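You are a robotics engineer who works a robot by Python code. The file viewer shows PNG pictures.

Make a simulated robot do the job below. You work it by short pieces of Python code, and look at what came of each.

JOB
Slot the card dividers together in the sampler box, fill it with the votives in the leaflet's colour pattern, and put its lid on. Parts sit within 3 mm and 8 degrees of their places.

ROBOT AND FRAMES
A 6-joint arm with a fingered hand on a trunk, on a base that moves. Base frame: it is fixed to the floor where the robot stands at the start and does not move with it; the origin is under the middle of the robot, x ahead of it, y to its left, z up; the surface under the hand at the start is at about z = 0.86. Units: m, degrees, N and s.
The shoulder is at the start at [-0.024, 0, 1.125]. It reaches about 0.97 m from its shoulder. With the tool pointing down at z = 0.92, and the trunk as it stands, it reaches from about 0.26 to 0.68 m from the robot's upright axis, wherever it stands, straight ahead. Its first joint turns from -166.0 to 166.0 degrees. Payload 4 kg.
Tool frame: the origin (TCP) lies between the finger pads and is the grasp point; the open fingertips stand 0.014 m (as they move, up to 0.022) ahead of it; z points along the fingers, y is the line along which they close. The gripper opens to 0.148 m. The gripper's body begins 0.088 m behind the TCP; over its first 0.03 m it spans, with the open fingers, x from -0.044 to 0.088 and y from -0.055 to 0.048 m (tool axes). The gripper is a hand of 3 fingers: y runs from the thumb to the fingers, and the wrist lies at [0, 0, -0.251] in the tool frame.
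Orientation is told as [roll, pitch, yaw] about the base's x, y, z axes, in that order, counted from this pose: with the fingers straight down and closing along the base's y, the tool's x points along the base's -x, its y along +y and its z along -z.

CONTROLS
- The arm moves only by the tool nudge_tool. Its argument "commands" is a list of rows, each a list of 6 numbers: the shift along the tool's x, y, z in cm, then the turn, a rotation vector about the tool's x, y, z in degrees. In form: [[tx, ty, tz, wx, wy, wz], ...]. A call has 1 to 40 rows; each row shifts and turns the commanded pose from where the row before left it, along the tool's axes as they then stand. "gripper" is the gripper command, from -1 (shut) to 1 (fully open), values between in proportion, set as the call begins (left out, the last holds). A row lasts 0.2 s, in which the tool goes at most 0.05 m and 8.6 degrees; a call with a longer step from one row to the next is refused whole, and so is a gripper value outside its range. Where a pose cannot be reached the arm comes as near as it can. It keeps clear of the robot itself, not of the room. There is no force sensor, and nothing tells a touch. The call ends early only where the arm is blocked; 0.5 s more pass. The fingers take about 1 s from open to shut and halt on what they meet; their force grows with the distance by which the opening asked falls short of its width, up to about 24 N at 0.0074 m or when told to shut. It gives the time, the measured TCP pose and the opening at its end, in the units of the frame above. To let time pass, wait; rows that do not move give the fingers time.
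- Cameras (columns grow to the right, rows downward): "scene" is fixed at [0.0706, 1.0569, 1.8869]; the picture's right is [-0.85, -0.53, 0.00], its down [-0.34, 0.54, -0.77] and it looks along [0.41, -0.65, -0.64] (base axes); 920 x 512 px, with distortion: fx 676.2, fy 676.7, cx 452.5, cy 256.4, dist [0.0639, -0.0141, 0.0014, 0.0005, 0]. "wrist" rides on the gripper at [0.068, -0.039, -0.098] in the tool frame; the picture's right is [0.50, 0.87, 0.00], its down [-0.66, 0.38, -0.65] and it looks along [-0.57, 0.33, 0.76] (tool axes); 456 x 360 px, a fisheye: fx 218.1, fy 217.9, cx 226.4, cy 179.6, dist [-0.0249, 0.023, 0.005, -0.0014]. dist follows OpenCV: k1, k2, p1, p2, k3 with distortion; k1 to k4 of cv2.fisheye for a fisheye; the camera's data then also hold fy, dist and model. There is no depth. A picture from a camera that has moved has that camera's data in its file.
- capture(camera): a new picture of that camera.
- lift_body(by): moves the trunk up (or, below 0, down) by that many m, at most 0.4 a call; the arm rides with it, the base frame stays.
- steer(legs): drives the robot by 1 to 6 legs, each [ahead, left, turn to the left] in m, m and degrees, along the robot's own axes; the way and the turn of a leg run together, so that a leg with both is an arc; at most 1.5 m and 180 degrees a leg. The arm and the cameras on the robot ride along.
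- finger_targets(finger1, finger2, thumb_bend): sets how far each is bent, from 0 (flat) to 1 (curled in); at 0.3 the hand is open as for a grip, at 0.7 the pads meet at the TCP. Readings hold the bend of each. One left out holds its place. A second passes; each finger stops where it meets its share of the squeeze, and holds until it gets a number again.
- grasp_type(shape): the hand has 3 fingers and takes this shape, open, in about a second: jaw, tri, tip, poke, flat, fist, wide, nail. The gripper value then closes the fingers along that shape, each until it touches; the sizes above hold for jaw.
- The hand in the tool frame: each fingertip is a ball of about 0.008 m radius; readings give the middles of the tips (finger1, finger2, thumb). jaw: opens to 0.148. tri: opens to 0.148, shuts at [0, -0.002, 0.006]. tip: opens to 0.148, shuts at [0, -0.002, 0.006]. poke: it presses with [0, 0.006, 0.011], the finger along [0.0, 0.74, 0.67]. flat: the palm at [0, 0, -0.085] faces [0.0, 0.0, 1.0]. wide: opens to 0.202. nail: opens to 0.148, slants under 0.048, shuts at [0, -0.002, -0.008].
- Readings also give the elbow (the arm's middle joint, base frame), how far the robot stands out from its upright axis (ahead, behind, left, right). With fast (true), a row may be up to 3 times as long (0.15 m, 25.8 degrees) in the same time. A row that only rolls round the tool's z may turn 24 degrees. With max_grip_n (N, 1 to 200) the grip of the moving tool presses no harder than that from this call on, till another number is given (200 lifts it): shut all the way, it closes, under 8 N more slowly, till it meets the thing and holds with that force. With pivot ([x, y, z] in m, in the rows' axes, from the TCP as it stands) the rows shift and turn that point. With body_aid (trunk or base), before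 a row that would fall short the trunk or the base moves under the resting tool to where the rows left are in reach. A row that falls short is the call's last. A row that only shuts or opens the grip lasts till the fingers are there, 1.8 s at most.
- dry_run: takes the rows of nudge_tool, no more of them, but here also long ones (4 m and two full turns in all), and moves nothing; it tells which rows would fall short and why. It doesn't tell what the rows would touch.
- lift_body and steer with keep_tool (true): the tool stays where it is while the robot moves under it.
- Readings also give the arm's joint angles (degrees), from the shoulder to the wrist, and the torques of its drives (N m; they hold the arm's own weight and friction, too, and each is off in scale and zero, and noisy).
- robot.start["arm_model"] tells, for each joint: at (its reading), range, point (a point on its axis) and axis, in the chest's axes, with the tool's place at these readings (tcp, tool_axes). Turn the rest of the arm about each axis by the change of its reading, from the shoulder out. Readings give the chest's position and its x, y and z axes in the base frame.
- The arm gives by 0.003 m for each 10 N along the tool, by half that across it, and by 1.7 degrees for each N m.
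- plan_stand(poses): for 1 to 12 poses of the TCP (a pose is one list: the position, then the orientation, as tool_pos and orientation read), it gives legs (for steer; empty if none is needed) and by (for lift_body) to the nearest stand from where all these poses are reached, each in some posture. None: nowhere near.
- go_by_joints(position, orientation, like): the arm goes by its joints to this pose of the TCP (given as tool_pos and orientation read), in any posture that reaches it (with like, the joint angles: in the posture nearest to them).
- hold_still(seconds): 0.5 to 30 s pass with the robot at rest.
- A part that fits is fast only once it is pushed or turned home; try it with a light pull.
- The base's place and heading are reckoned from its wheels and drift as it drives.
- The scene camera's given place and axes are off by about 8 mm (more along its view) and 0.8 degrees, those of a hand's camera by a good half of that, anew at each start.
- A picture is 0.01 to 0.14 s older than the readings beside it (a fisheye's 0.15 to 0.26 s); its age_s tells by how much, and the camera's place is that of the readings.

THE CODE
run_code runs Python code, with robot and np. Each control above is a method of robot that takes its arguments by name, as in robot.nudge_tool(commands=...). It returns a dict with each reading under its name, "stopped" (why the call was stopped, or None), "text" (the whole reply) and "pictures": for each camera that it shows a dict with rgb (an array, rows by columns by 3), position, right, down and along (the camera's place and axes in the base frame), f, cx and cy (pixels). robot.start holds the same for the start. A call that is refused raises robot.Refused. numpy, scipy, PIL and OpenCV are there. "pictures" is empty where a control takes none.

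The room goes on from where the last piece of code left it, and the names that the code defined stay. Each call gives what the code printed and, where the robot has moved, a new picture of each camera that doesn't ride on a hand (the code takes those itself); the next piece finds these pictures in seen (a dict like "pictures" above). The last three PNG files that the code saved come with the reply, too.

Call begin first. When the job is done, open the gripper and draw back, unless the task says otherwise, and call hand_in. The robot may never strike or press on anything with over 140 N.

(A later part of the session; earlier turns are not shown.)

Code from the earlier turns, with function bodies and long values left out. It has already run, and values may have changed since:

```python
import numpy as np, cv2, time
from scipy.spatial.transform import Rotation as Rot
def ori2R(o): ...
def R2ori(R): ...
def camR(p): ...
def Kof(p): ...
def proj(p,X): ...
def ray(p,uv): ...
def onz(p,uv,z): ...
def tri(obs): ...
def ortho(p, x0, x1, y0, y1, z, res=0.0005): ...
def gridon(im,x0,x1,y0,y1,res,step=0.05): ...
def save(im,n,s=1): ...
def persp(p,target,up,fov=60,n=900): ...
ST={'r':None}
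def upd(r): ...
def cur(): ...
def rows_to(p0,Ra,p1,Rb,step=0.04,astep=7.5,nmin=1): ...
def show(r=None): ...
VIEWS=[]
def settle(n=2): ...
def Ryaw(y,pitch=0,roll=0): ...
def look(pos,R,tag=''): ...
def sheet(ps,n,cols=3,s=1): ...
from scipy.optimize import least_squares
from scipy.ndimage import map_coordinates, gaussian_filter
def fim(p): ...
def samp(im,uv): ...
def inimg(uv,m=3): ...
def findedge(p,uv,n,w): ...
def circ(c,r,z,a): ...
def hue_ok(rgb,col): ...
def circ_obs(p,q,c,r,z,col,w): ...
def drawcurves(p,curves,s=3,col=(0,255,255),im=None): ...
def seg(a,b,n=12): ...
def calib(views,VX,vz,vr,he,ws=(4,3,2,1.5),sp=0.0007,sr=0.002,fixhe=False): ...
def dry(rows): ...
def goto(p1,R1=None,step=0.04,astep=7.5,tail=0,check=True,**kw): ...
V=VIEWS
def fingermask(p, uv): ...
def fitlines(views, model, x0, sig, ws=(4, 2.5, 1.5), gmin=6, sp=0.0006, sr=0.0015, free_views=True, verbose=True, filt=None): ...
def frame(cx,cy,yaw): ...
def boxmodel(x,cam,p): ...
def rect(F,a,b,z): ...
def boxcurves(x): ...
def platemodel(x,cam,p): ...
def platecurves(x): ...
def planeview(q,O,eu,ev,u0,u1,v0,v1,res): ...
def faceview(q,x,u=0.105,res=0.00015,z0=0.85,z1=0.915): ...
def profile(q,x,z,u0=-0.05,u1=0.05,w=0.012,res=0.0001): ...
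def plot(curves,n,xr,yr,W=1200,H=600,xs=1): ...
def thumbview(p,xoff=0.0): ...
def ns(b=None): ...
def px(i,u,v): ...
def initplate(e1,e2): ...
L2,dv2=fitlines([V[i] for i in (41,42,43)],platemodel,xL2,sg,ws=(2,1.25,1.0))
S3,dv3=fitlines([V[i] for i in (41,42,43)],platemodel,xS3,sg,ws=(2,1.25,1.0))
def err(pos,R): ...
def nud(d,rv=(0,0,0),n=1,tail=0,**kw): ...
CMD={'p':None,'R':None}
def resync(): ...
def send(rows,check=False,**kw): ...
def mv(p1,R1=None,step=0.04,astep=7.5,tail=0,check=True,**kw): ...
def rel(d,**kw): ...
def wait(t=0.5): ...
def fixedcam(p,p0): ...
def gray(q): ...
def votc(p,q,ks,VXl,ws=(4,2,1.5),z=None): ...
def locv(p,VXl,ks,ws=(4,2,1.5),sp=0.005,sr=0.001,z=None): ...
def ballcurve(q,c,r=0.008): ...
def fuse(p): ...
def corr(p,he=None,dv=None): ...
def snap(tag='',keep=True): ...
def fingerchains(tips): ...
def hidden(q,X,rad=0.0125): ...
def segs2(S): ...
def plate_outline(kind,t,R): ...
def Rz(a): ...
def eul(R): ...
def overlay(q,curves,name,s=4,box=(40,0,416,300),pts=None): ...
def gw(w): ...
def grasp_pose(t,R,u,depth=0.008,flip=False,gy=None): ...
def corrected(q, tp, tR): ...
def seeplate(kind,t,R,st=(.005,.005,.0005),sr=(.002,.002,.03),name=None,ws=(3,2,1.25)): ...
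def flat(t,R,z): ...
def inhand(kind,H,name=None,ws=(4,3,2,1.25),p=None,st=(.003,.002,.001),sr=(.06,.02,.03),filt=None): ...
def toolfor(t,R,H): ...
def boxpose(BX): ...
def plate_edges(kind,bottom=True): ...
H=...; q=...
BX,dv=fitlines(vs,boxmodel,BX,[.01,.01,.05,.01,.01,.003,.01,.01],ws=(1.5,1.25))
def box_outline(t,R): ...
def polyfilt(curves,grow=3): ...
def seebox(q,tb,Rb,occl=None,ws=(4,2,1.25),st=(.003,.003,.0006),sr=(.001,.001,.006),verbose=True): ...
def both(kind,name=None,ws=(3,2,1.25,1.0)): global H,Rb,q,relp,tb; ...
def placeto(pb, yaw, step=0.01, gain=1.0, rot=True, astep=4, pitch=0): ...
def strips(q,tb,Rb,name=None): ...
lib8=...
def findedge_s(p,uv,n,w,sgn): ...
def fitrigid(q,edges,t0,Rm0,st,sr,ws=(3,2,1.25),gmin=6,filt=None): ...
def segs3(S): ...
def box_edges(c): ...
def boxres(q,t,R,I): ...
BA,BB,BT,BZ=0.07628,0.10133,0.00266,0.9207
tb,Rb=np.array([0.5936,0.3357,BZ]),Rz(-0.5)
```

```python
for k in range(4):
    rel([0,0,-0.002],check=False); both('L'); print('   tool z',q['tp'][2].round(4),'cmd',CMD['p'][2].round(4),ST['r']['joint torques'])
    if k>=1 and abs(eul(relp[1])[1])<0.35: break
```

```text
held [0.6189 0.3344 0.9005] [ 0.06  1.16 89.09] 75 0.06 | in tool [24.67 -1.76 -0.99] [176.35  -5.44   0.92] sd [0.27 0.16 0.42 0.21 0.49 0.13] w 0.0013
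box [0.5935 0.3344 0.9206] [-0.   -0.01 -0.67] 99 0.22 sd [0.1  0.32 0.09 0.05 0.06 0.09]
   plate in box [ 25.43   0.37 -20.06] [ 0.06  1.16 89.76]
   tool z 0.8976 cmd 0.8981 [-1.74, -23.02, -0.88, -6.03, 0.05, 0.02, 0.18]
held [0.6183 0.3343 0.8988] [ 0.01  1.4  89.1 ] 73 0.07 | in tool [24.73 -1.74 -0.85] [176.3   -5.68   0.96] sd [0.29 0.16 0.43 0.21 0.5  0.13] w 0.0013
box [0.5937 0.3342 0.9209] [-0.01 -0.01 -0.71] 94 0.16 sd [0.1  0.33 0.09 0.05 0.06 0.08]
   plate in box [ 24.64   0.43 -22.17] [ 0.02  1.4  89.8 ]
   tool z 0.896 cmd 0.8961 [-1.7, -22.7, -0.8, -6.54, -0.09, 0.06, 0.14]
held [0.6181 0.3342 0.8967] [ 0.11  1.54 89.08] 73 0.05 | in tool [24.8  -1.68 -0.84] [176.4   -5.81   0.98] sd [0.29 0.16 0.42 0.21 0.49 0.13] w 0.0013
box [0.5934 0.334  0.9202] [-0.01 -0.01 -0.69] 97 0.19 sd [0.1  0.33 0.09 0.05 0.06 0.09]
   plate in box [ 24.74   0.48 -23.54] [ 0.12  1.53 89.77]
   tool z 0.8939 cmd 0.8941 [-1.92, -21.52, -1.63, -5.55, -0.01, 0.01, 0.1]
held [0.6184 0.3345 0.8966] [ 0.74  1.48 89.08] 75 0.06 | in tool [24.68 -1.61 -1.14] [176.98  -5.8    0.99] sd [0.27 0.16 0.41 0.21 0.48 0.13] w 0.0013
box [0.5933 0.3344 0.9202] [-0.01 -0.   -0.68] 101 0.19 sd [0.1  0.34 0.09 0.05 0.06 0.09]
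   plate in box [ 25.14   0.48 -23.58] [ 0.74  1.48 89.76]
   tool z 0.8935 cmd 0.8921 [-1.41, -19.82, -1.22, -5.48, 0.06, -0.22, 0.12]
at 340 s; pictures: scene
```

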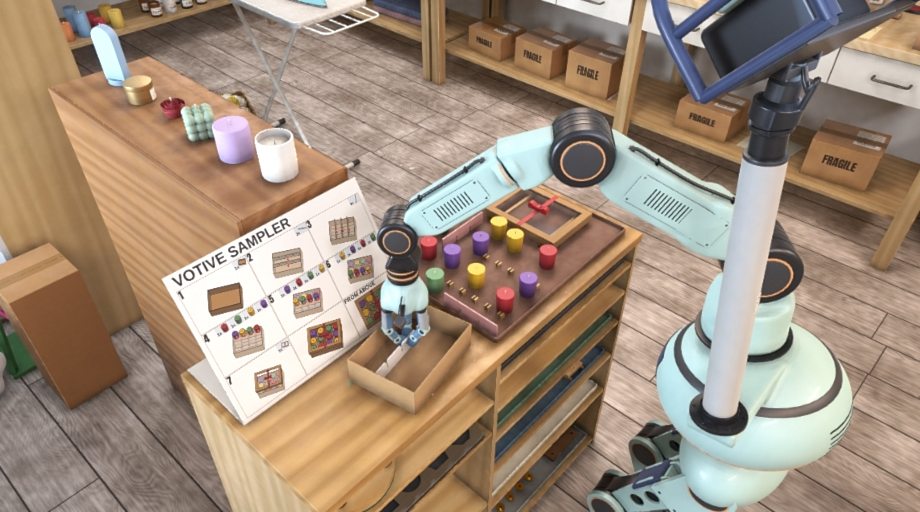

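```python
rel([0,0,0.0012],check=False); both('L')
for f in (5,2,1):
    send([[0]*6]*4,gripper=-1,max_grip_n=f); both('L','a.png'); print(f,ST['r']['fingertips'],ST['r']['bend'])
```

```text
held [0.6181 0.3353 0.8971] [ 0.06  1.44 89.15] 76 0.05 | in tool [24.67 -1.73 -1.13] [176.29  -5.81   0.99] sd [0.27 0.16 0.4  0.21 0.49 0.14] w 0.0013
box [0.5935 0.3349 0.9205] [ 0.01 -0.   -0.68] 92 0.18 sd [0.1  0.33 0.09 0.05 0.06 0.09]
   plate in box [ 24.58   0.71 -23.4 ] [ 0.06  1.45 89.83]
held [0.6177 0.3351 0.8973] [-0.66  1.38 89.22] 75 0.05 | in tool [24.55 -2.3  -1.06] [175.63  -5.71   0.95] sd [0.29 0.16 0.41 0.2  0.51 0.13] w 0.0015
box [0.5936 0.3348 0.9207] [ 0.   -0.   -0.58] 100 0.22 sd [0.1  0.33 0.09 0.05 0.06 0.09]
   plate in box [ 24.1    0.61 -23.41] [-0.66  1.38 89.81]
5 [[0.0062, 0.0052, 0.0042], [-0.0066, 0.0053, 0.0049], [0.0003, -0.0102, 0.0061]] [0.7, 0.7, 0.7]
held [0.6176 0.3353 0.8973] [-0.85  1.31 89.19] 75 0.05 | in tool [24.59 -2.42 -0.93] [175.44  -5.7    0.93] sd [0.28 0.15 0.42 0.2  0.52 0.13] w 0.0015
box [0.5936 0.3349 0.9205] [ 0.   -0.   -0.66] 96 0.15 sd [0.1  0.33 0.09 0.05 0.06 0.09]
   plate in box [ 23.97   0.67 -23.24] [-0.85  1.32 89.86]
2 [[0.0059, 0.0051, 0.0056], [-0.0069, 0.005, 0.0049], [0.0003, -0.0099, 0.0068]] [0.7, 0.7, 0.7]
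held [0.6176 0.3354 0.897 ] [-0.54  1.26 89.18] 76 0.07 | in tool [24.55 -2.25 -0.9 ] [175.65  -5.69   0.95] sd [0.29 0.15 0.42 0.2  0.51 0.13] w 0.0012
box [0.5934 0.335  0.9204] [ 0.01 -0.   -0.65] 94 0.21 sd [0.1  0.33 0.09 0.05 0.06 0.09]
   plate in box [ 24.15   0.66 -23.4 ] [-0.54  1.27 89.84]
1 [[0.0069, 0.0052, 0.0065], [-0.007, 0.0064, 0.0066], [0.0003, -0.0099, 0.0068]] [0.7, 0.7, 0.7]
at 345 s; pictures: scene, a.png
```

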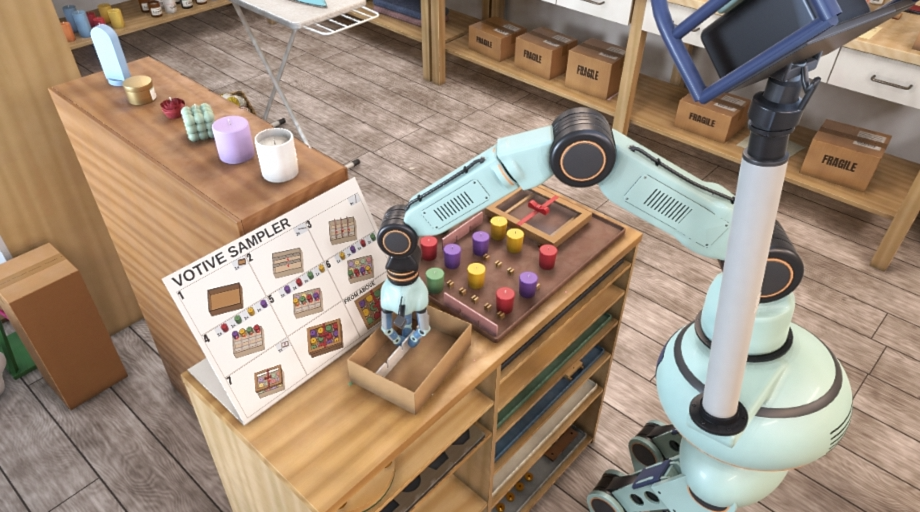

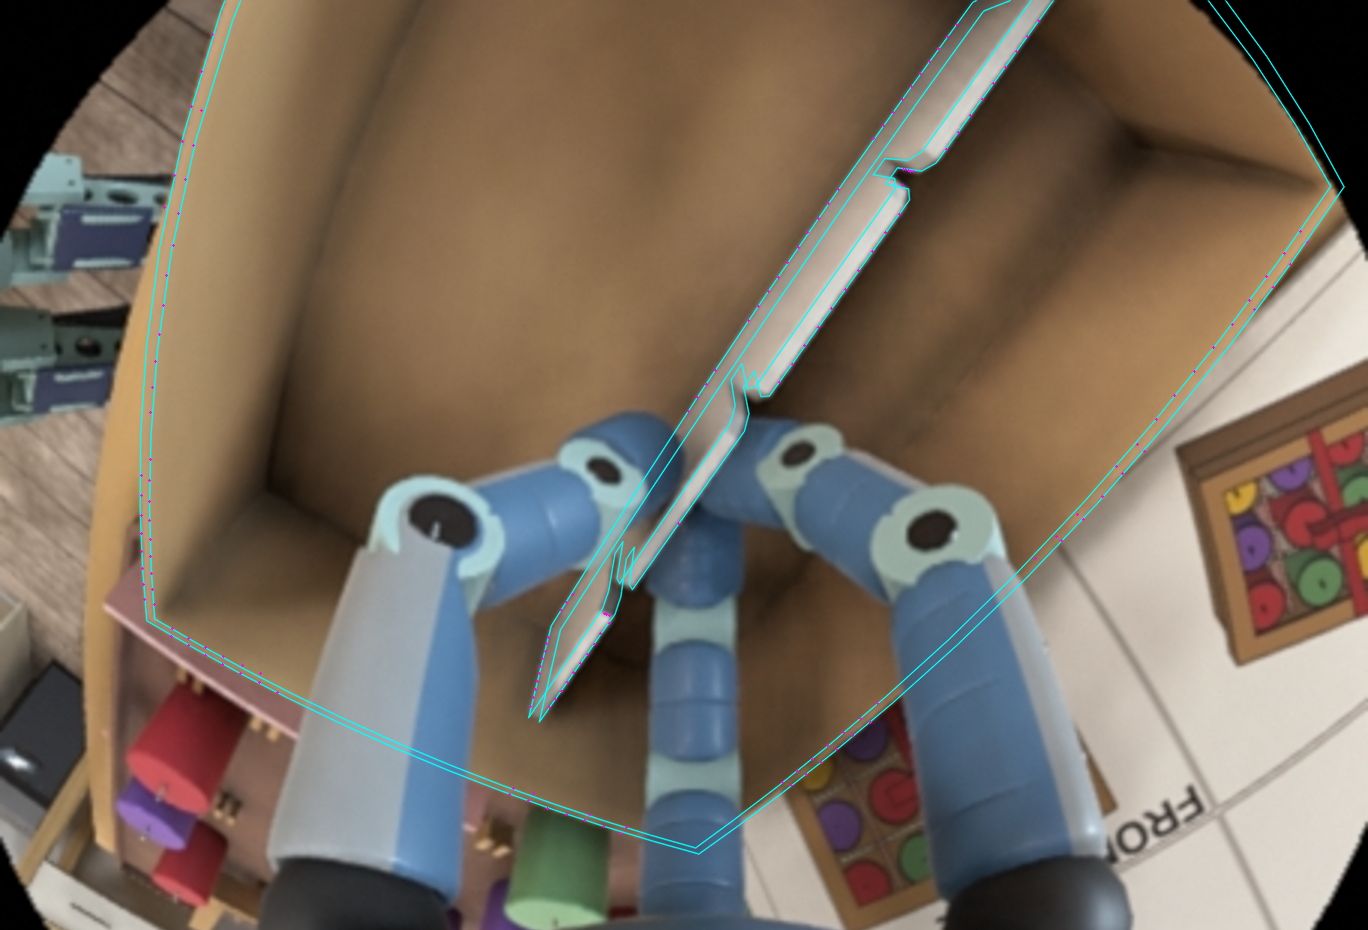

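```python
send([[0]*6]*5,gripper=gw(0.024)); both('L','a.png'); print(ST['r']['fingertips'],ST['r']['bend'])
```

```text
held [0.6178 0.3351 0.8967] [ 0.11  1.74 89.02] 93 0.08 | in tool [24.28 -1.5  -1.55] [176.29  -6.1    1.09] sd [0.3  0.2  0.59 0.21 0.49 0.14] w 0.0254
box [0.5929 0.3344 0.9209] [ 0.   -0.   -0.74] 91 0.15 sd [0.1  0.34 0.09 0.05 0.06 0.09]
   plate in box [ 24.85   1.03 -24.13] [ 0.11  1.74 89.75]
[[0.0173, 0.0117, 0.0056], [-0.0177, 0.0111, 0.0056], [0.0, -0.0203, 0.0062]] [0.64, 0.63, 0.63]
at 347 s; pictures: scene, a.png
```

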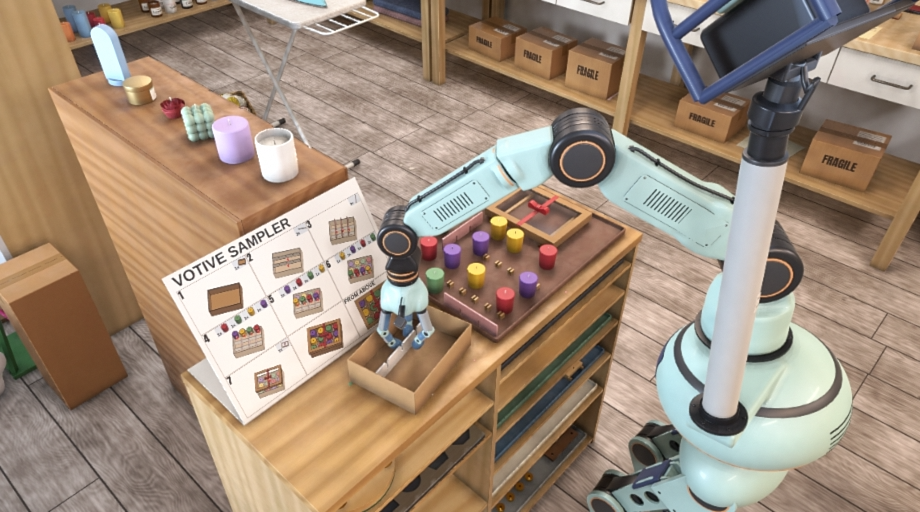

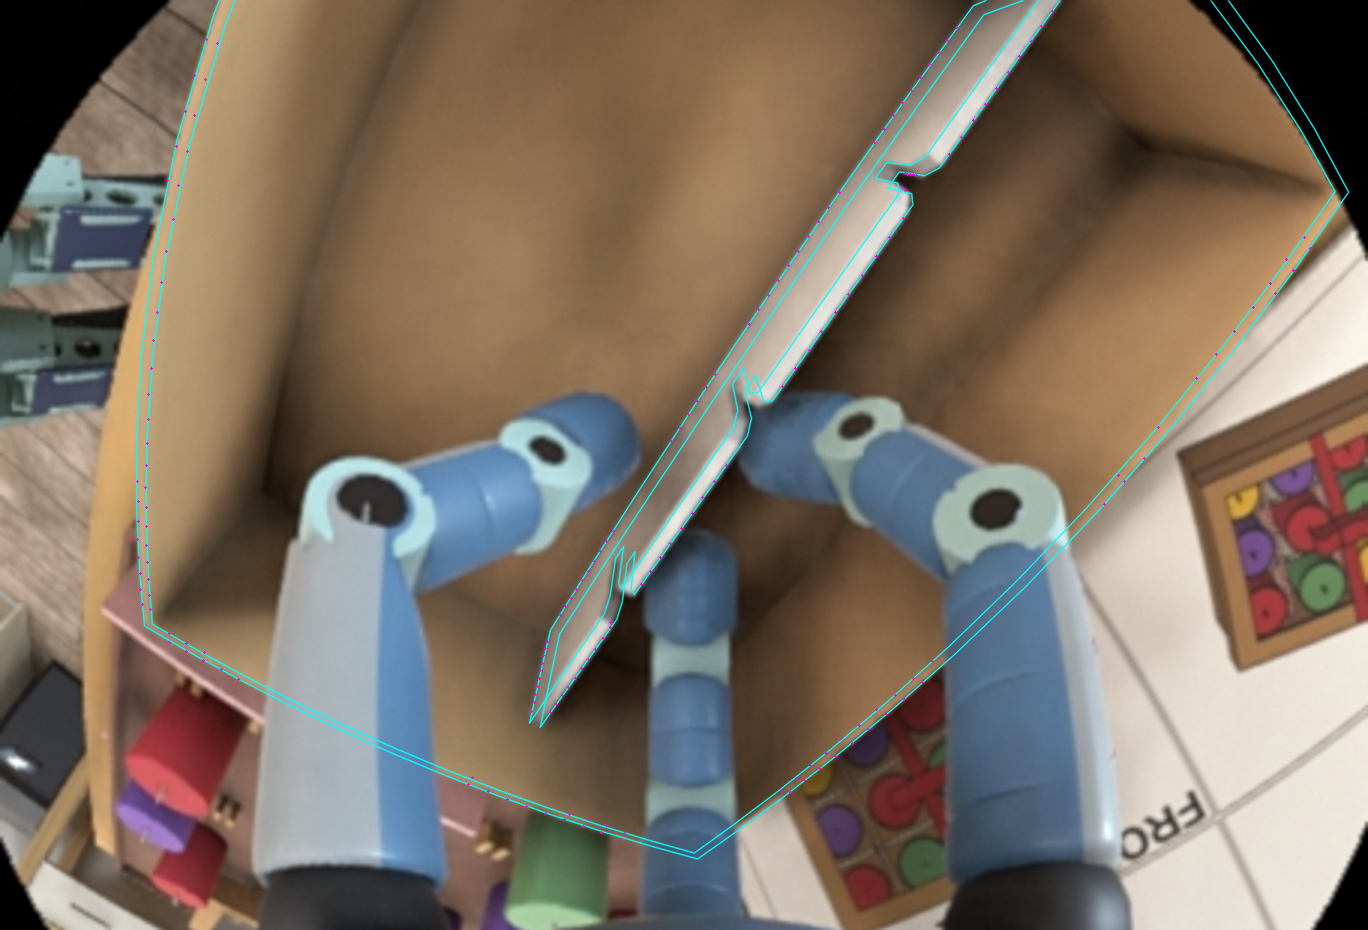

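```python
rel([0.001,0,0.004],step=0.002); rel([0,0,0.02],step=0.005); rel([0,0,0.07],step=0.02)
upd(robot.finger_targets(finger1=0.0,finger2=0.0,thumb_bend=0.0))
def look(pos,R,tag=''):
    mv(pos,R); wait(0.6); p=snap(tag); return p
def standing(kind,p,pb,yaw,occl=None,sr=(.03,.0005,.02),bottom=True,ws=(3,2,1.25,1.0),st=(.002,.002,.0004)):
    global tb,Rb
    q=corr(p); tb,Rb,J=seebox(q,tb,Rb,occl,verbose=False)
    t,R,I=fitrigid(q,plate_edges(kind,bottom),tb+Rb@np.array(pb),Rb@Rz(yaw),st,sr,ws=ws)
    print(kind,'in box',(Rb.T@(t-tb)*1000).round(2),eul(Rb.T@R).round(2),I['n'],round(I['mad'],2),'sd',I['sd'],'| box',tb,eul(Rb)[2].round(2),J['n'])
    return q,t,R
ims=[]
for pos,yaw in (([0.61,0.33,0.99],-30),([0.58,0.335,0.99],-210)):
    p=look(np.array(pos),Ryaw(yaw),'box'); q_,t,R=standing('L',p,[0.025,0,-0.0236],90,sr=(.03,.01,.02)); ims.append(overlay(q_,plate_outline('L',t,R)+box_outline(tb,Rb),None,s=3,box=(0,0,456,240)))
sheet(ims,'a.png',1)
```

```text
L in box [ 24.82  -0.54 -23.48] [-0.95  0.44 90.15] 80 0.05 sd [0.27 0.24 0.37 0.35 0.44 0.2 ] | box [0.5926 0.3349 0.9205] -0.77 146
Traceback (most recent call last):
  File "code45", line 14, in <module>
    p=look(np.array(pos),Ryaw(yaw),'box'); q_,t,R=standing('L',p,[0.025,0,-0.0236],90,sr=(.03,.01,.02)); ims.append(overlay(q_,plate_outline('L',t,R)+box_outline(tb,Rb),None,s=3,box=(0,0,456,240)))
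  File "code45", line 5, in look
    mv(pos,R); wait(0.6); p=snap(tag); return p
    ~~^^^^^^^
  File "code22", line 17, in mv
    for i in range(0,len(rows),40): r=send(rows[i:i+40],check,**kw)
                                      ~~~~^^^^^^^^^^^^^^^^^^^^^^^^^
  File "code22", line 7, in send
    if not ok: raise RuntimeError(t)
               ^^^^^^^^^^^^^^^^^^^^^
RuntimeError: would fall short: row 21, 22, 23, 24 (row 21: joint 6 at its end (1 is at the shoulder); short by 0.001 m and 8.0 degrees; another posture of the arm reaches the last pose; with body_aid the robot looks for a place from which the rows are in reach)
fingertips at the last pose, as now bent (base frame): [[0.6, 0.3, 0.98], [0.541, 0.335, 0.98], [0.602, 0.371, 0.979]]
at 355 s; pictures: scene
```

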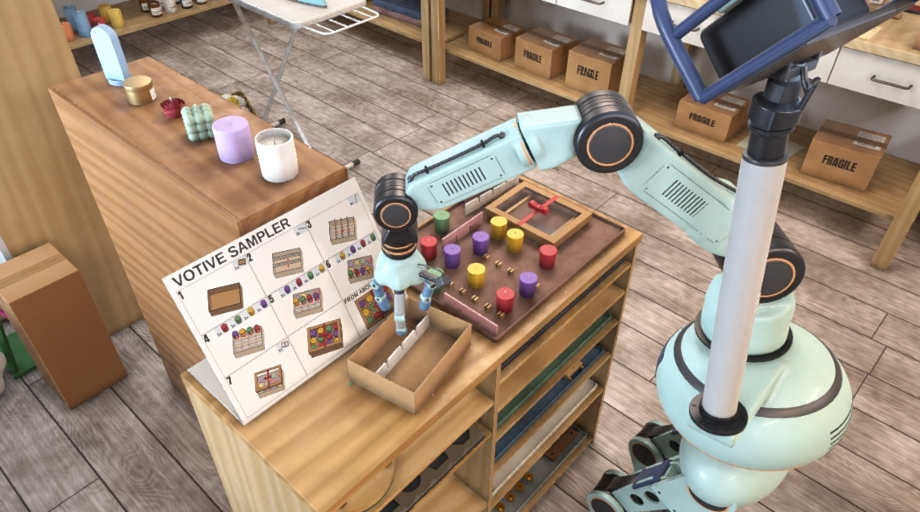

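```python
show(); sheet(ims,'a.png',1)
def azim(p):
    c=np.array(ST['r']['chest position']); ax=np.array(ST['r']['chest axes'][0]); s=c+0.03*ax
    return np.degrees(np.arctan2(p[1]-s[1],p[0]-s[0]))
def yawof(R): return np.degrees(np.arctan2(-R[1,0],-R[0,0]))
def q7pred(p,R):
    return (-90-(yawof(R)-azim(p))+180)%360-180
def mvy(p1,R1,step=0.03,astep=7.5,**kw):
    p1=np.array(p1,float); p0,Ra=CMD['p'].copy(),CMD['R'].copy()
    qa=ST['r']['joint angles'][6]; qb=q7pred(p1,R1)
    want=-(qb-qa)+(azim(p1)-azim(p0)); dy=(yawof(R1)-yawof(Ra)+180)%360-180; dy+=360*round((want-dy)/360)
    if abs(dy)<120: return mv(p1,R1,step=step,astep=astep,**kw)
    Ta=Rz(-yawof(Ra))@Ra; Tb=Rz(-yawof(R1))@R1; rv=Rot.from_matrix(Tb@Ta.T).as_rotvec()
    n=int(np.ceil(max(abs(dy)/(astep-0.5),np.linalg.norm(p1-p0)/step))); rows=[]; pp,RR=p0,Ra
    for i in range(1,n+1):
        pn=p0+(p1-p0)*i/n; Rn=Rz(yawof(Ra)+dy*i/n)@Rot.from_rotvec(rv*i/n).as_matrix()@Ta
        rows+=rows_to(pp,RR,pn,Rn,0.049,8.5); pp,RR=pn,Rn
    for i in range(0,len(rows),40): r=send(rows[i:i+40],True,**kw)
    return r
def look(pos,R,tag=''):
    mvy(pos,R); wait(0.6); p=snap(tag); return p
def spread():
    send([[0]*6],max_grip_n=24); upd(robot.finger_targets(finger1=0.0,finger2=0.0,thumb_bend=0.0))
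spread(); show()
p=look(np.array([0.58,0.335,0.99]),Ryaw(-210),'box'); q_,t,R=standing('L',p,[0.025,0,-0.0236],90,sr=(.03,.01,.02)); overlay(q_,plate_outline('L',t,R)+box_outline(tb,Rb),'b.png',s=3,box=(0,0,456,240)); show()
```

```text
t 354.9 pos [0.61, 0.3281, 0.9896] ori [-0.3, -0.1, -30.4] w 0.0561 bend [0.52, 0.52, 0.56] q [-42.5, 39.4, 0.0, 72.1, -6.0, 63.2, -25.8]
t 356.9 pos [0.61, 0.3281, 0.9896] ori [-0.3, -0.1, -30.4] w 0.179 bend [0.01, 0.02, 0.0] q [-42.5, 39.4, 0.0, 72.1, -6.0, 63.2, -25.8]
L in box [ 23.82  -0.34 -23.71] [ 0.76 -0.12 90.54] 101 0.08 sd [0.23 0.13 0.35 0.27 0.4  0.11] | box [0.5925 0.3357 0.9199] -0.8 161
t 363.2 pos [0.582, 0.3355, 0.9888] ori [-0.1, 0.2, 150.0] w 0.1792 bend [0.0, 0.0, 0.0] q [-44.4, 35.8, 0.0, 79.3, -6.2, 59.6, 156.3]
at 363 s; pictures: scene, a.png, b.png
```

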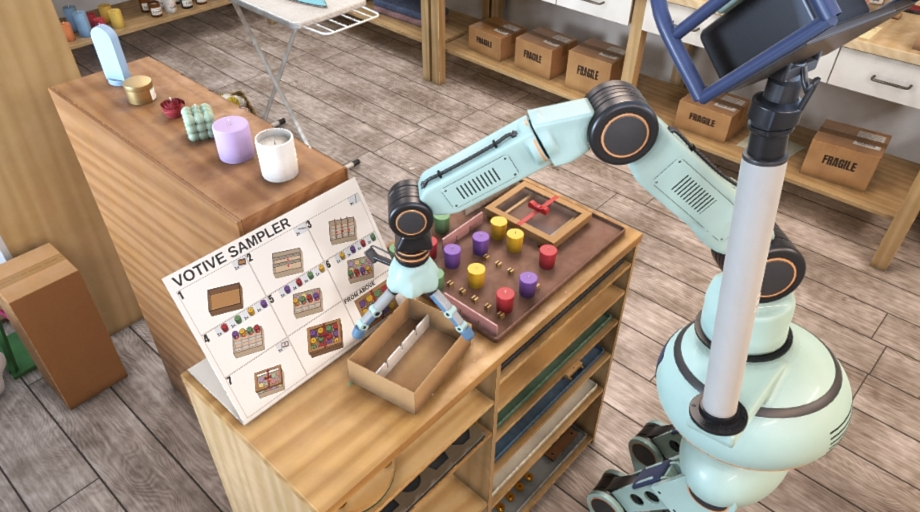

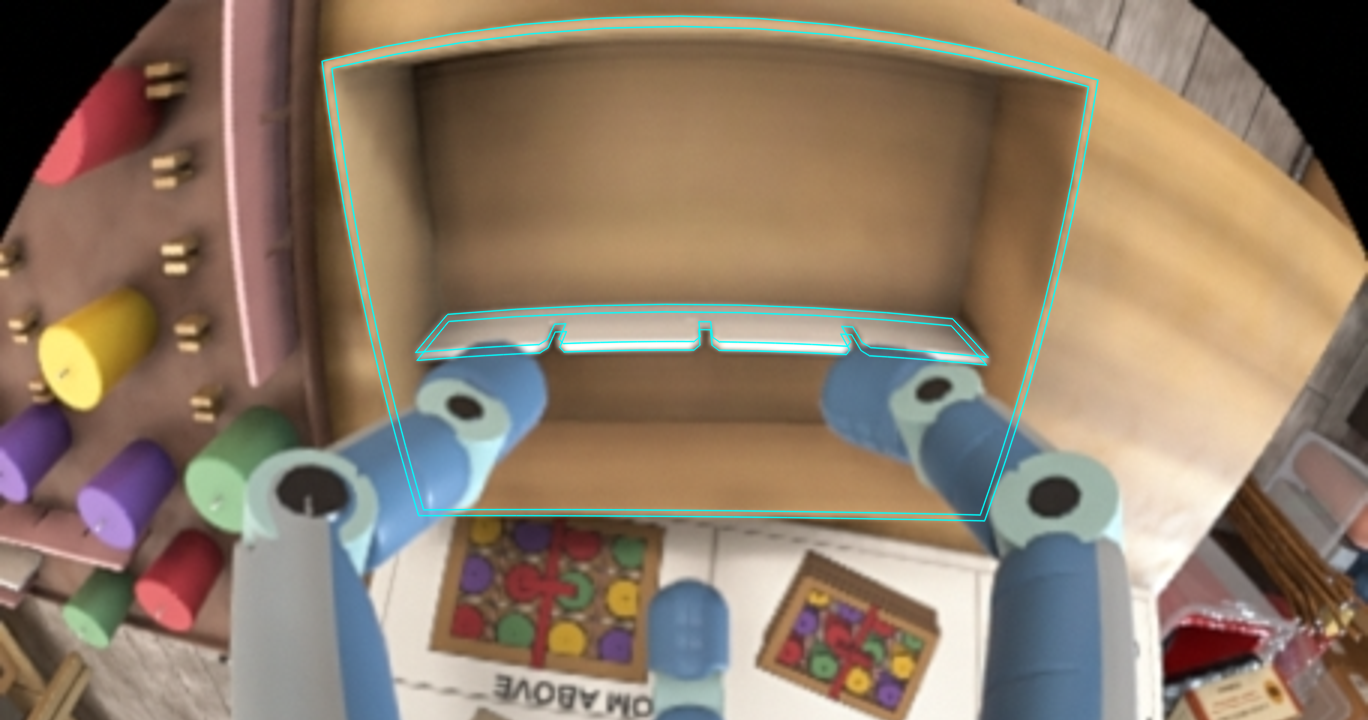

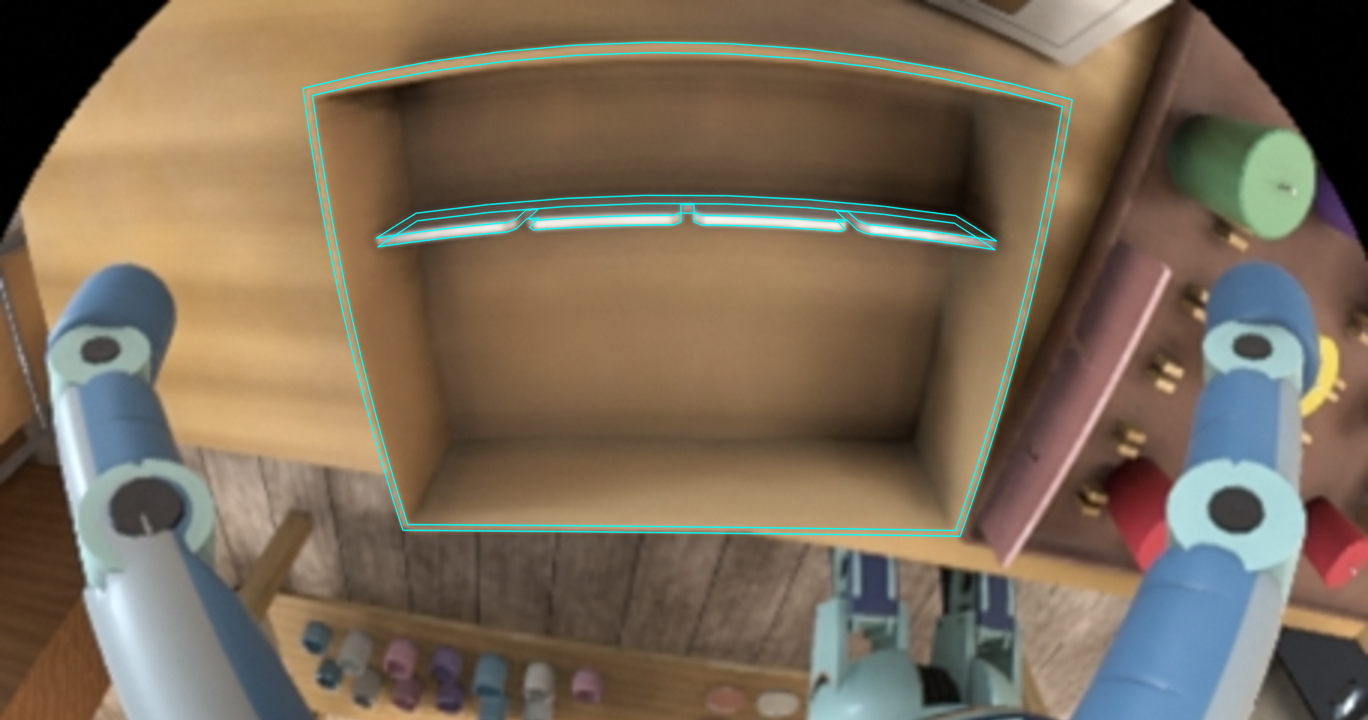

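```python
t2=np.array([L2[0],L2[1],0.9003]); R2=Rz(np.degrees(L2[2])); U=-0.017; GY=-0.003
gp,gR=grasp_pose(t2,R2,U); print(gp,R2ori(gR))
mvy([0.56,0.2,1.03],Ryaw(-150)); upd(robot.grasp_type(shape='jaw')); send([[0]*6]*2,gripper=gw(0.022),max_grip_n=24)
mvy([0.60,-0.15,1.02],gR)
mv(gp+[0,0,0.06],gR,step=0.02); mv(gp+[0,0,0.028],step=0.008)
q,t,R,I=seeplate('L',t2,R2,ws=(4,2,1.25,1)); show()
t3,R3,I3=fitrigid(q,plate_edges('S',False),np.array([S3[0],S3[1],0.9003]),Rz(np.degrees(S3[2])),[.003,.003,.0005],[.002,.002,.02]); print('S3 in tool',q['tR'].T@(t3-q['tp'])*1000,eul(q['tR'].T@R3),I3['n'])
overlay(q,plate_outline('L',t,R)+plate_outline('S',t3,R3),'a.png',s=3)
```

```text
[ 0.7121 -0.2479  0.8983] [   0.        0.     -106.0698]
plate [ 0.7155 -0.2299  0.9001] [-0.05  0.01 73.75] 87 0.1 | in tool [19.39 -1.73 27.02] [-179.97    0.01    0.07]
t 376.3 pos [0.7118, -0.2492, 0.9273] ori [0.1, 0.0, -106.2] w 0.023 bend [0.64, 0.64, 0.63] q [12.2, 55.4, 0.0, 47.8, 1.7, 69.4, -7.6]
S3 in tool [22.349  26.6814 26.8304] [-179.9182    0.0211   -0.8706] 25
at 376 s; pictures: scene, a.png
```

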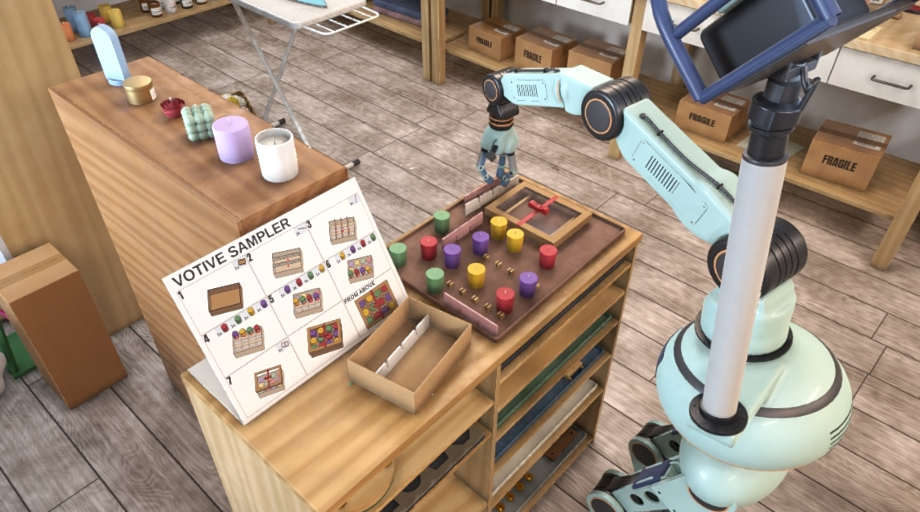

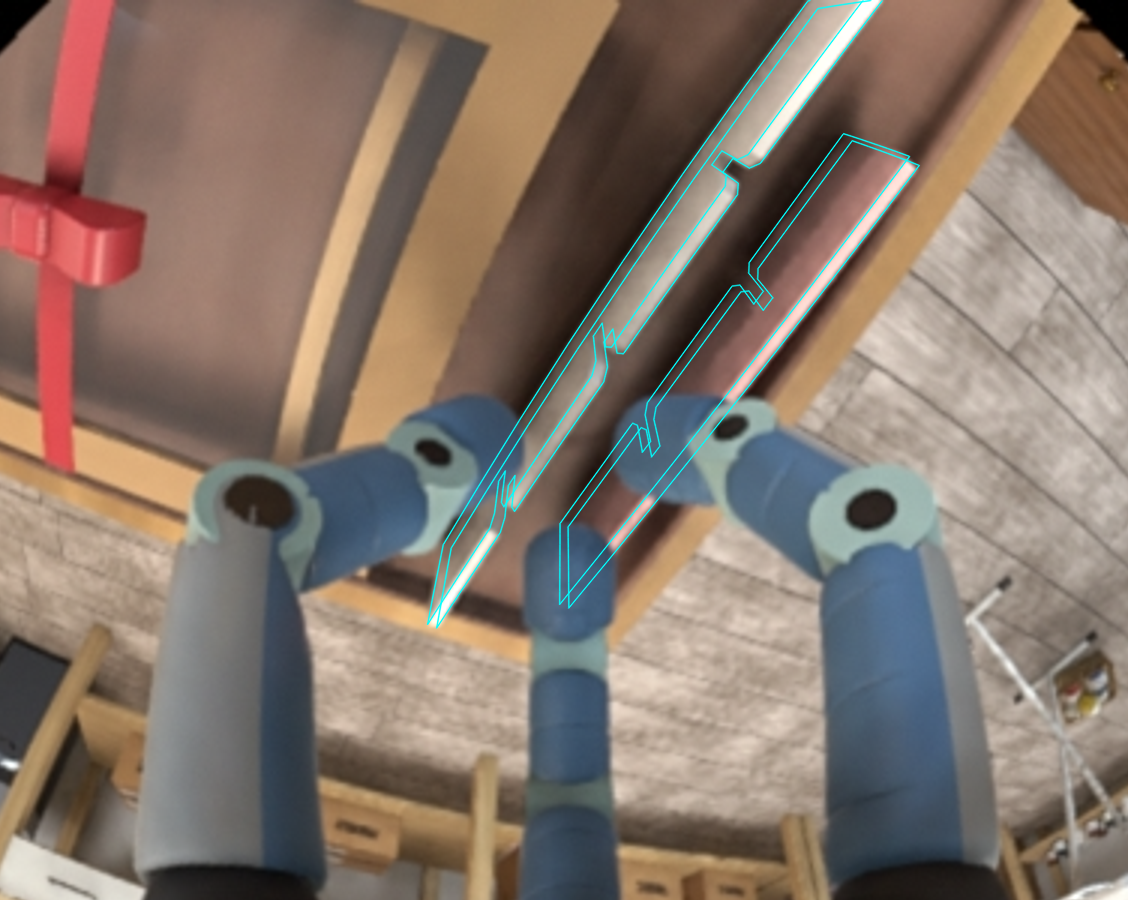

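```python
def servo_plate(kind,t,R,U,h,depth=0.008,tol=0.0004,n=5,flipx=False):
    # shift only, till the plate's top middle lies at the wanted place in the tool frame, h above the grip height
    global q
    for it in range(n):
        q,t,R,I=seeplate(kind,np.array([t[0],t[1],0.9003]),Rz(eul(R)[2]),ws=(3,2,1.25,1))
        ti=q['tR'].T@(t-q['tp']); e=ti-np.array([-U,GY,0.006-depth+h])
        if abs(e[1])<tol and abs(e[0])<0.002 and abs(e[2])<0.0012: break
        if it<n-1: rel(CMD['R']@(e*[0.8,0.75,0.8]),check=False,step=0.004)
    return t,R
t,R=servo_plate('L',t,R,U,0.017,depth=0.0075,tol=0.0005)
rel([0,0,-0.0165],step=0.003)
t,R=servo_plate('L',t,R,U,0.0,depth=0.0075,tol=0.0005)
t3,R3,I3=fitrigid(q,plate_edges('S',False),t3,R3,[.003,.003,.0005],[.002,.002,.02]); print('S3 in tool',q['tR'].T@(t3-q['tp'])*1000,eul(q['tR'].T@R3),I3['n'])
overlay(q,plate_outline('L',t,R)+plate_outline('S',t3,R3),'a.png',s=3)
```

```text
plate [ 0.7155 -0.2299  0.8999] [-0.05  0.   73.76] 84 0.09 | in tool [19.4  -1.76 27.28] [-179.96    0.02    0.06]
plate [ 0.7143 -0.2303  0.9003] [-0.07  0.02 73.68] 90 0.13 | in tool [18.31 -2.62 17.32] [-179.97   -0.03    0.09]
plate [ 0.7144 -0.2291  0.9001] [-0.06  0.01 73.77] 87 0.12 | in tool [16.78 -3.91 16.6 ] [-179.95    0.04    0.05]
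plate [ 0.7141 -0.2302  0.8998] [-0.06 -0.01 73.74] 90 0.14 | in tool [16.76 -3.08 15.51] [-179.97    0.05    0.05]
plate [ 0.7145 -0.2295  0.8998] [-0.12  0.02 73.74] 89 0.19 | in tool [16.74 -2.83 -1.31] [-180.      0.      0.05]
S3 in tool [19.528  25.1269 -1.7622] [-179.8811    0.0192   -0.897 ] 22
at 382 s; pictures: scene, a.png
```

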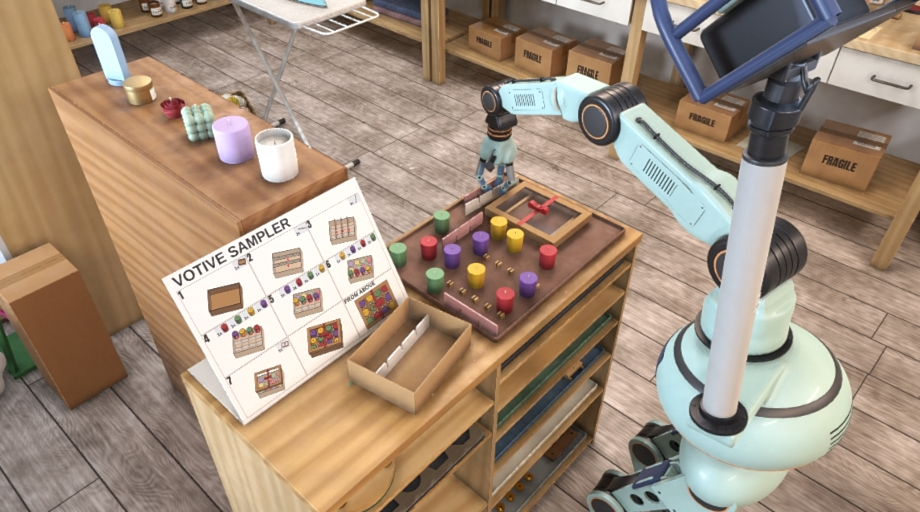

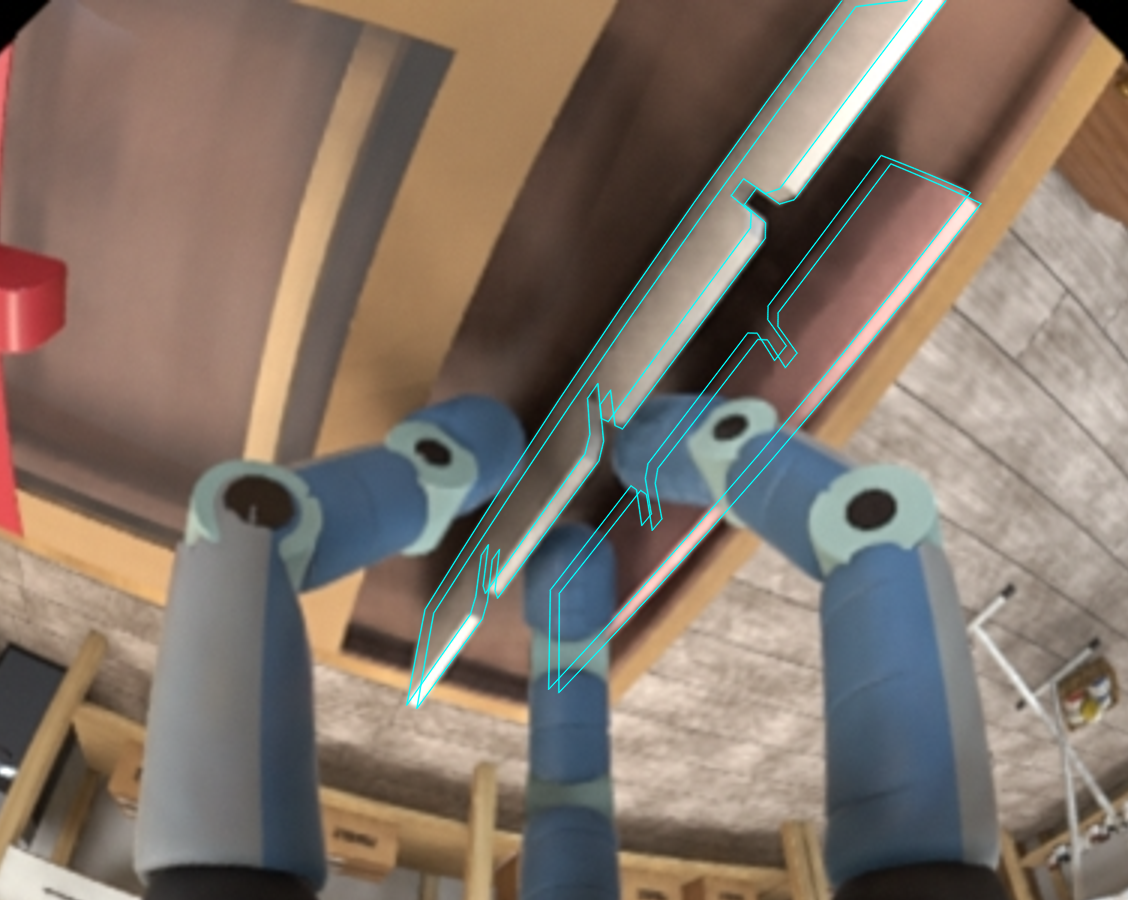

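```python
H=(q['tR'].T@(t-q['tp']),q['tR'].T@R)
send([[0]*6]*8,gripper=-1,max_grip_n=6); q,H,I=inhand('L',H,ws=(5,3,2,1.25,1),st=(.003,.002,.0007)); print(ST['r']['fingertips'])
rel([0,0,0.006],step=0.002); rel([0,0,0.045],step=0.008); q,H,I=inhand('L',H,'a.png',ws=(4,2,1.25,1),st=(.003,.002,.0007)); show()
```

```text
held [ 0.7147 -0.2292  0.9003] [-2.36  0.52 72.35] 80 0.09 | in tool [17.1  -2.67 -1.53] [177.77  -0.51   1.43] sd [0.14 0.21 0.46 0.24 0.4  0.15] w 0.0037
[[0.0073, 0.005, 0.0054], [-0.0059, 0.0041, 0.0056], [-0.0004, -0.0094, 0.0069]]
held [ 0.714  -0.2301  0.9527] [-1.93  0.29 71.09] 80 0.09 | in tool [17.15 -2.   -1.38] [178.18  -0.24   2.72] sd [0.18 0.12 0.25 0.22 0.28 0.1 ] w 0.0027
t 388.3 pos [0.7119, -0.2467, 0.952] ori [0.1, 0.0, -106.2] w 0.0027 bend [0.7, 0.7, 0.69] q [12.0, 53.9, 0.0, 46.7, 1.6, 71.8, -7.3]
at 388 s; pictures: scene, a.png
```

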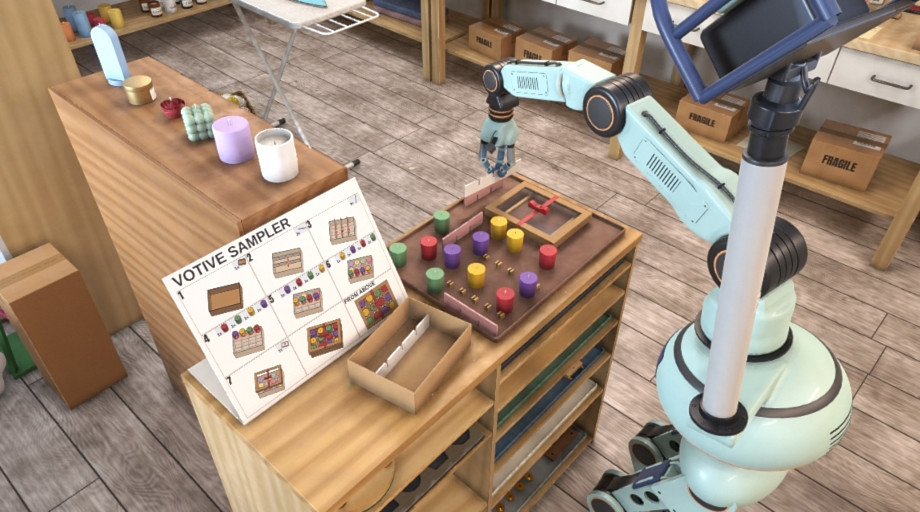

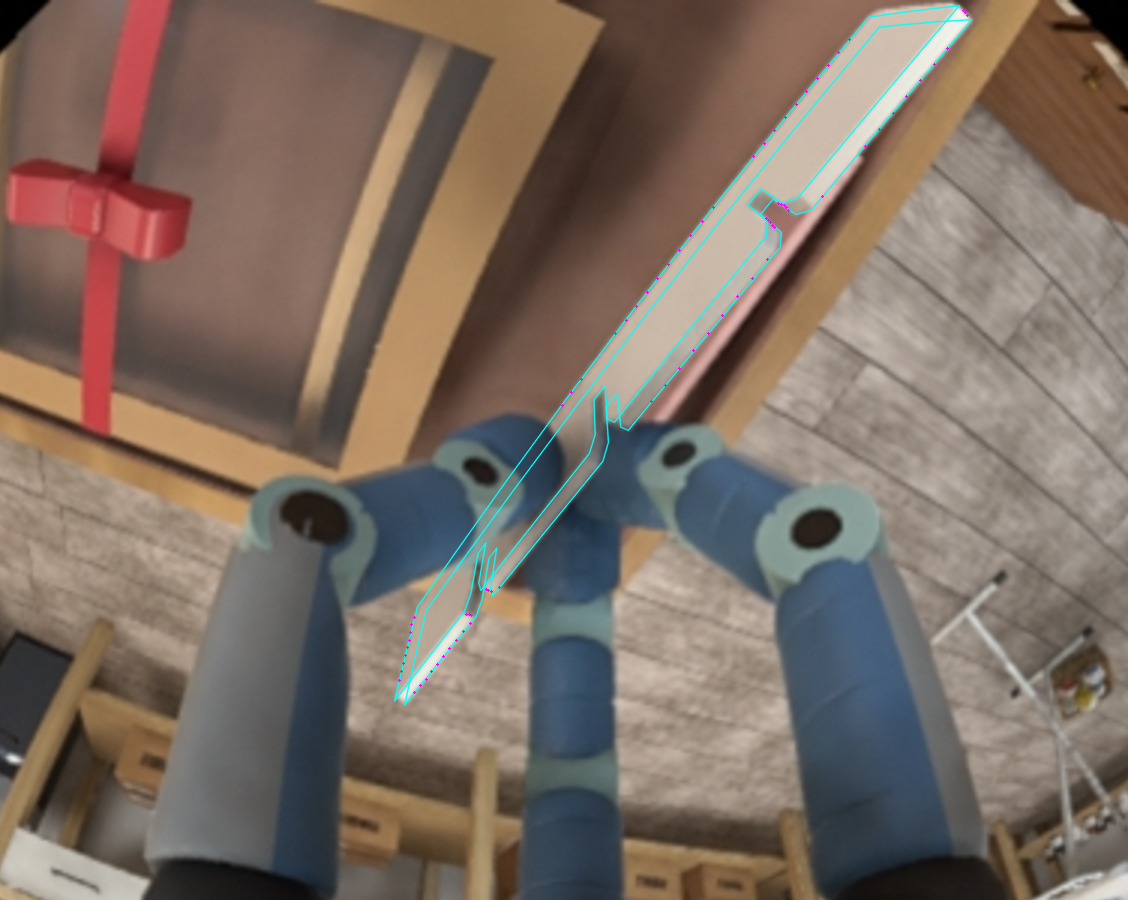

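```python
mv([0.68,-0.22,1.01],step=0.02)
mvy([0.52,0.08,1.02],Ryaw(50),step=0.03)
tp,tR=toolfor(tb+Rb@[-0.025,0,0.08],Rb@Rz(-78),H); print(tp,R2ori(tR),q7pred(tp,tR))
mv(tp,tR,step=0.025)
both('L','a.png',ws=(5,3,2,1.25,1)); show()
```

```text
[0.5615 0.3523 0.9984] [ -1.816    0.3306 103.916 ] -159.51320620696117
held [0.5677 0.3358 0.9986] [  1.82   0.79 -78.32] 84 0.08 | in tool [17.08 -1.59 -1.47] [179.76  -1.03   2.2 ] sd [0.15 0.13 0.28 0.21 0.27 0.1 ] w 0.004
box [0.5921 0.335  0.9207] [ 0.   -0.   -0.75] 100 0.18 sd [0.1  0.19 0.19 0.06 0.06 0.1 ]
   plate in box [-24.41   0.52  77.92] [  1.82   0.79 -77.57]
t 397.9 pos [0.5622, 0.3528, 0.9973] ori [-2.1, 0.3, 103.9] w 0.004 bend [0.7, 0.7, 0.68] q [-47.4, 33.6, 0.0, 82.4, -7.9, 57.3, -153.8]
at 398 s; pictures: scene, a.png
```

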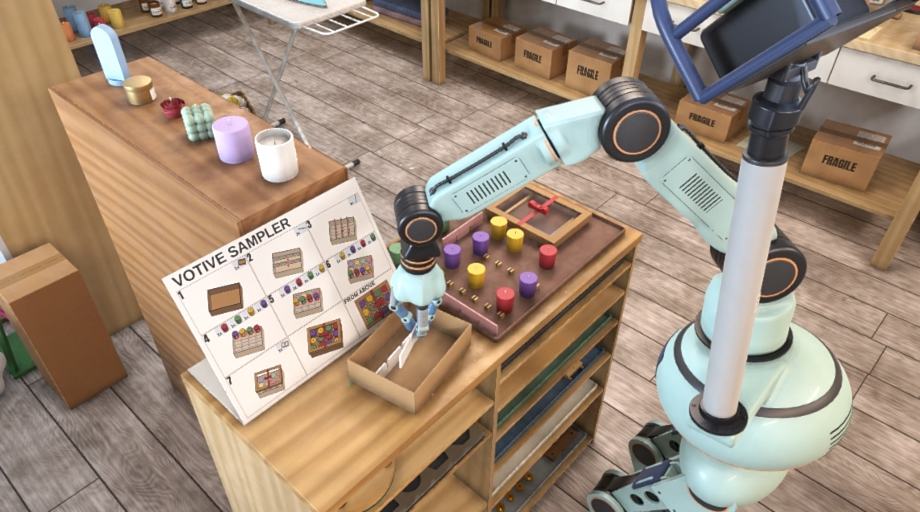

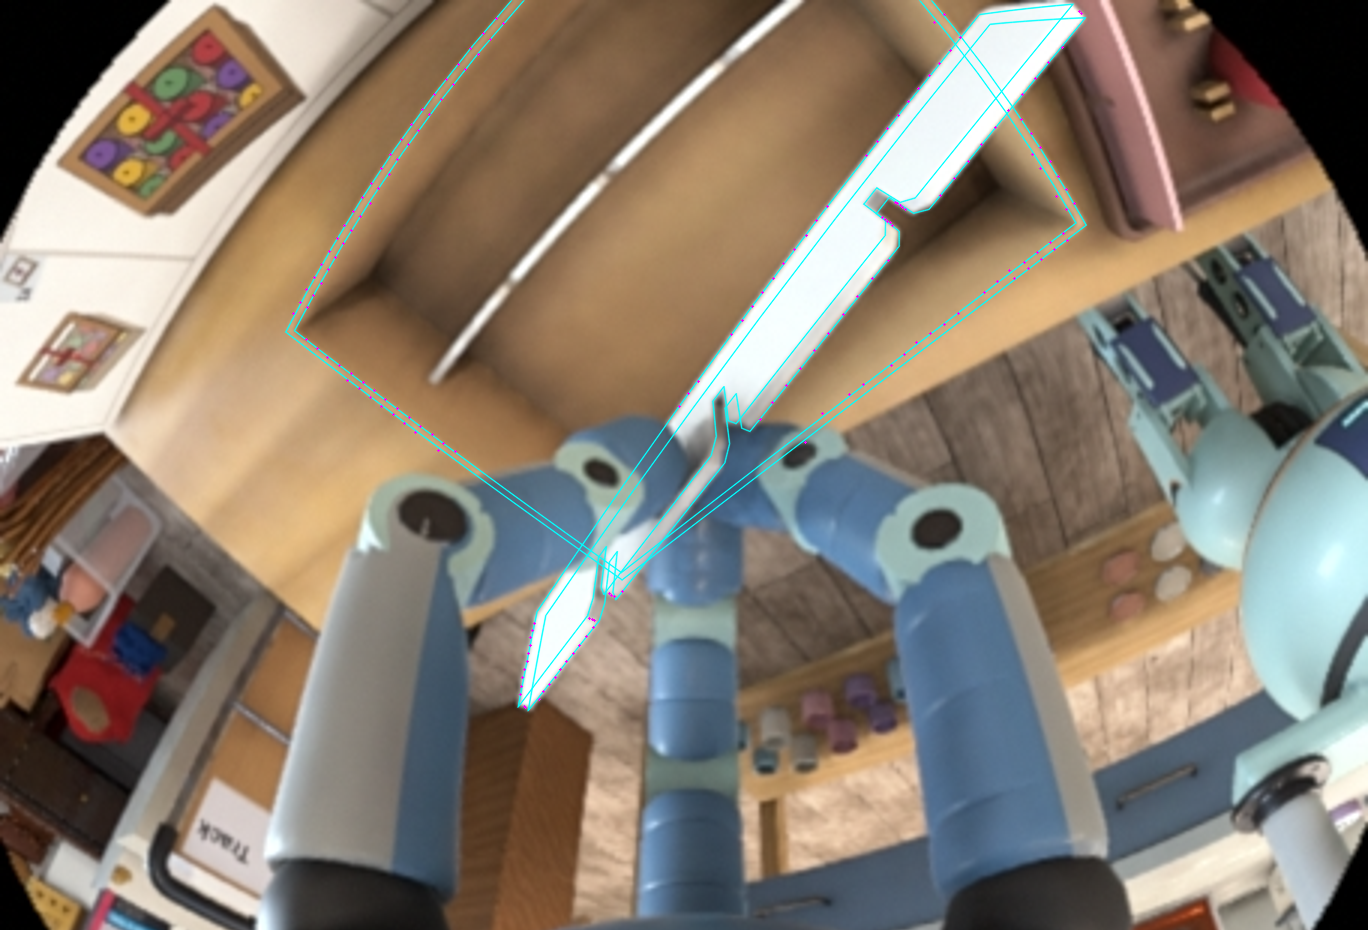

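```python
X2=-0.0254
placeto([X2,0,0.052],-78,step=0.008); both('L')
placeto([X2,0,0.040],-78,rot=False,step=0.004,gain=0.8); both('L')
if abs(relp[0][1])>0.001: placeto([X2,0,0.038],-78,rot=False,step=0.002,gain=0.7); both('L')
assert abs(relp[0][1])<0.0014
placeto([X2,0,0.018],-78,rot=False,step=0.004,gain=0.6); both('L','a.png')
```

```text
held [0.5654 0.334  0.9738] [ -0.09   0.09 -78.76] 83 0.06 | in tool [17.09 -1.62 -1.62] [179.78  -1.08   2.19] sd [0.15 0.14 0.29 0.21 0.27 0.1 ] w 0.004
box [0.5923 0.3349 0.9211] [ 0.01 -0.   -0.75] 78 0.16 sd [0.1  0.21 0.18 0.06 0.06 0.1 ]
   plate in box [-26.87  -1.27  52.72] [ -0.1    0.08 -78.01]
held [0.5662 0.336  0.9601] [ -0.2    0.17 -78.73] 81 0.08 | in tool [17.1  -1.66 -1.72] [179.72  -1.15   2.18] sd [0.15 0.14 0.27 0.21 0.28 0.1 ] w 0.004
box [0.5911 0.3357 0.9212] [-0.01  0.01 -0.91] 86 0.12 sd [0.12 0.16 0.18 0.06 0.06 0.1 ]
   plate in box [-24.94  -0.09  38.91] [ -0.19   0.17 -77.83]
held [0.5673 0.335  0.9385] [ -0.19   0.29 -78.74] 80 0.07 | in tool [17.14 -1.64 -1.76] [179.75  -1.26   2.19] sd [0.15 0.13 0.27 0.21 0.28 0.1 ] w 0.004
box [0.5919 0.3343 0.9215] [ 0.   -0.   -0.89] 95 0.14 sd [0.1  0.15 0.12 0.05 0.06 0.09]
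   plate in box [-24.59   0.29  16.92] [ -0.2    0.29 -77.85]
at 403 s; pictures: scene, a.png
```

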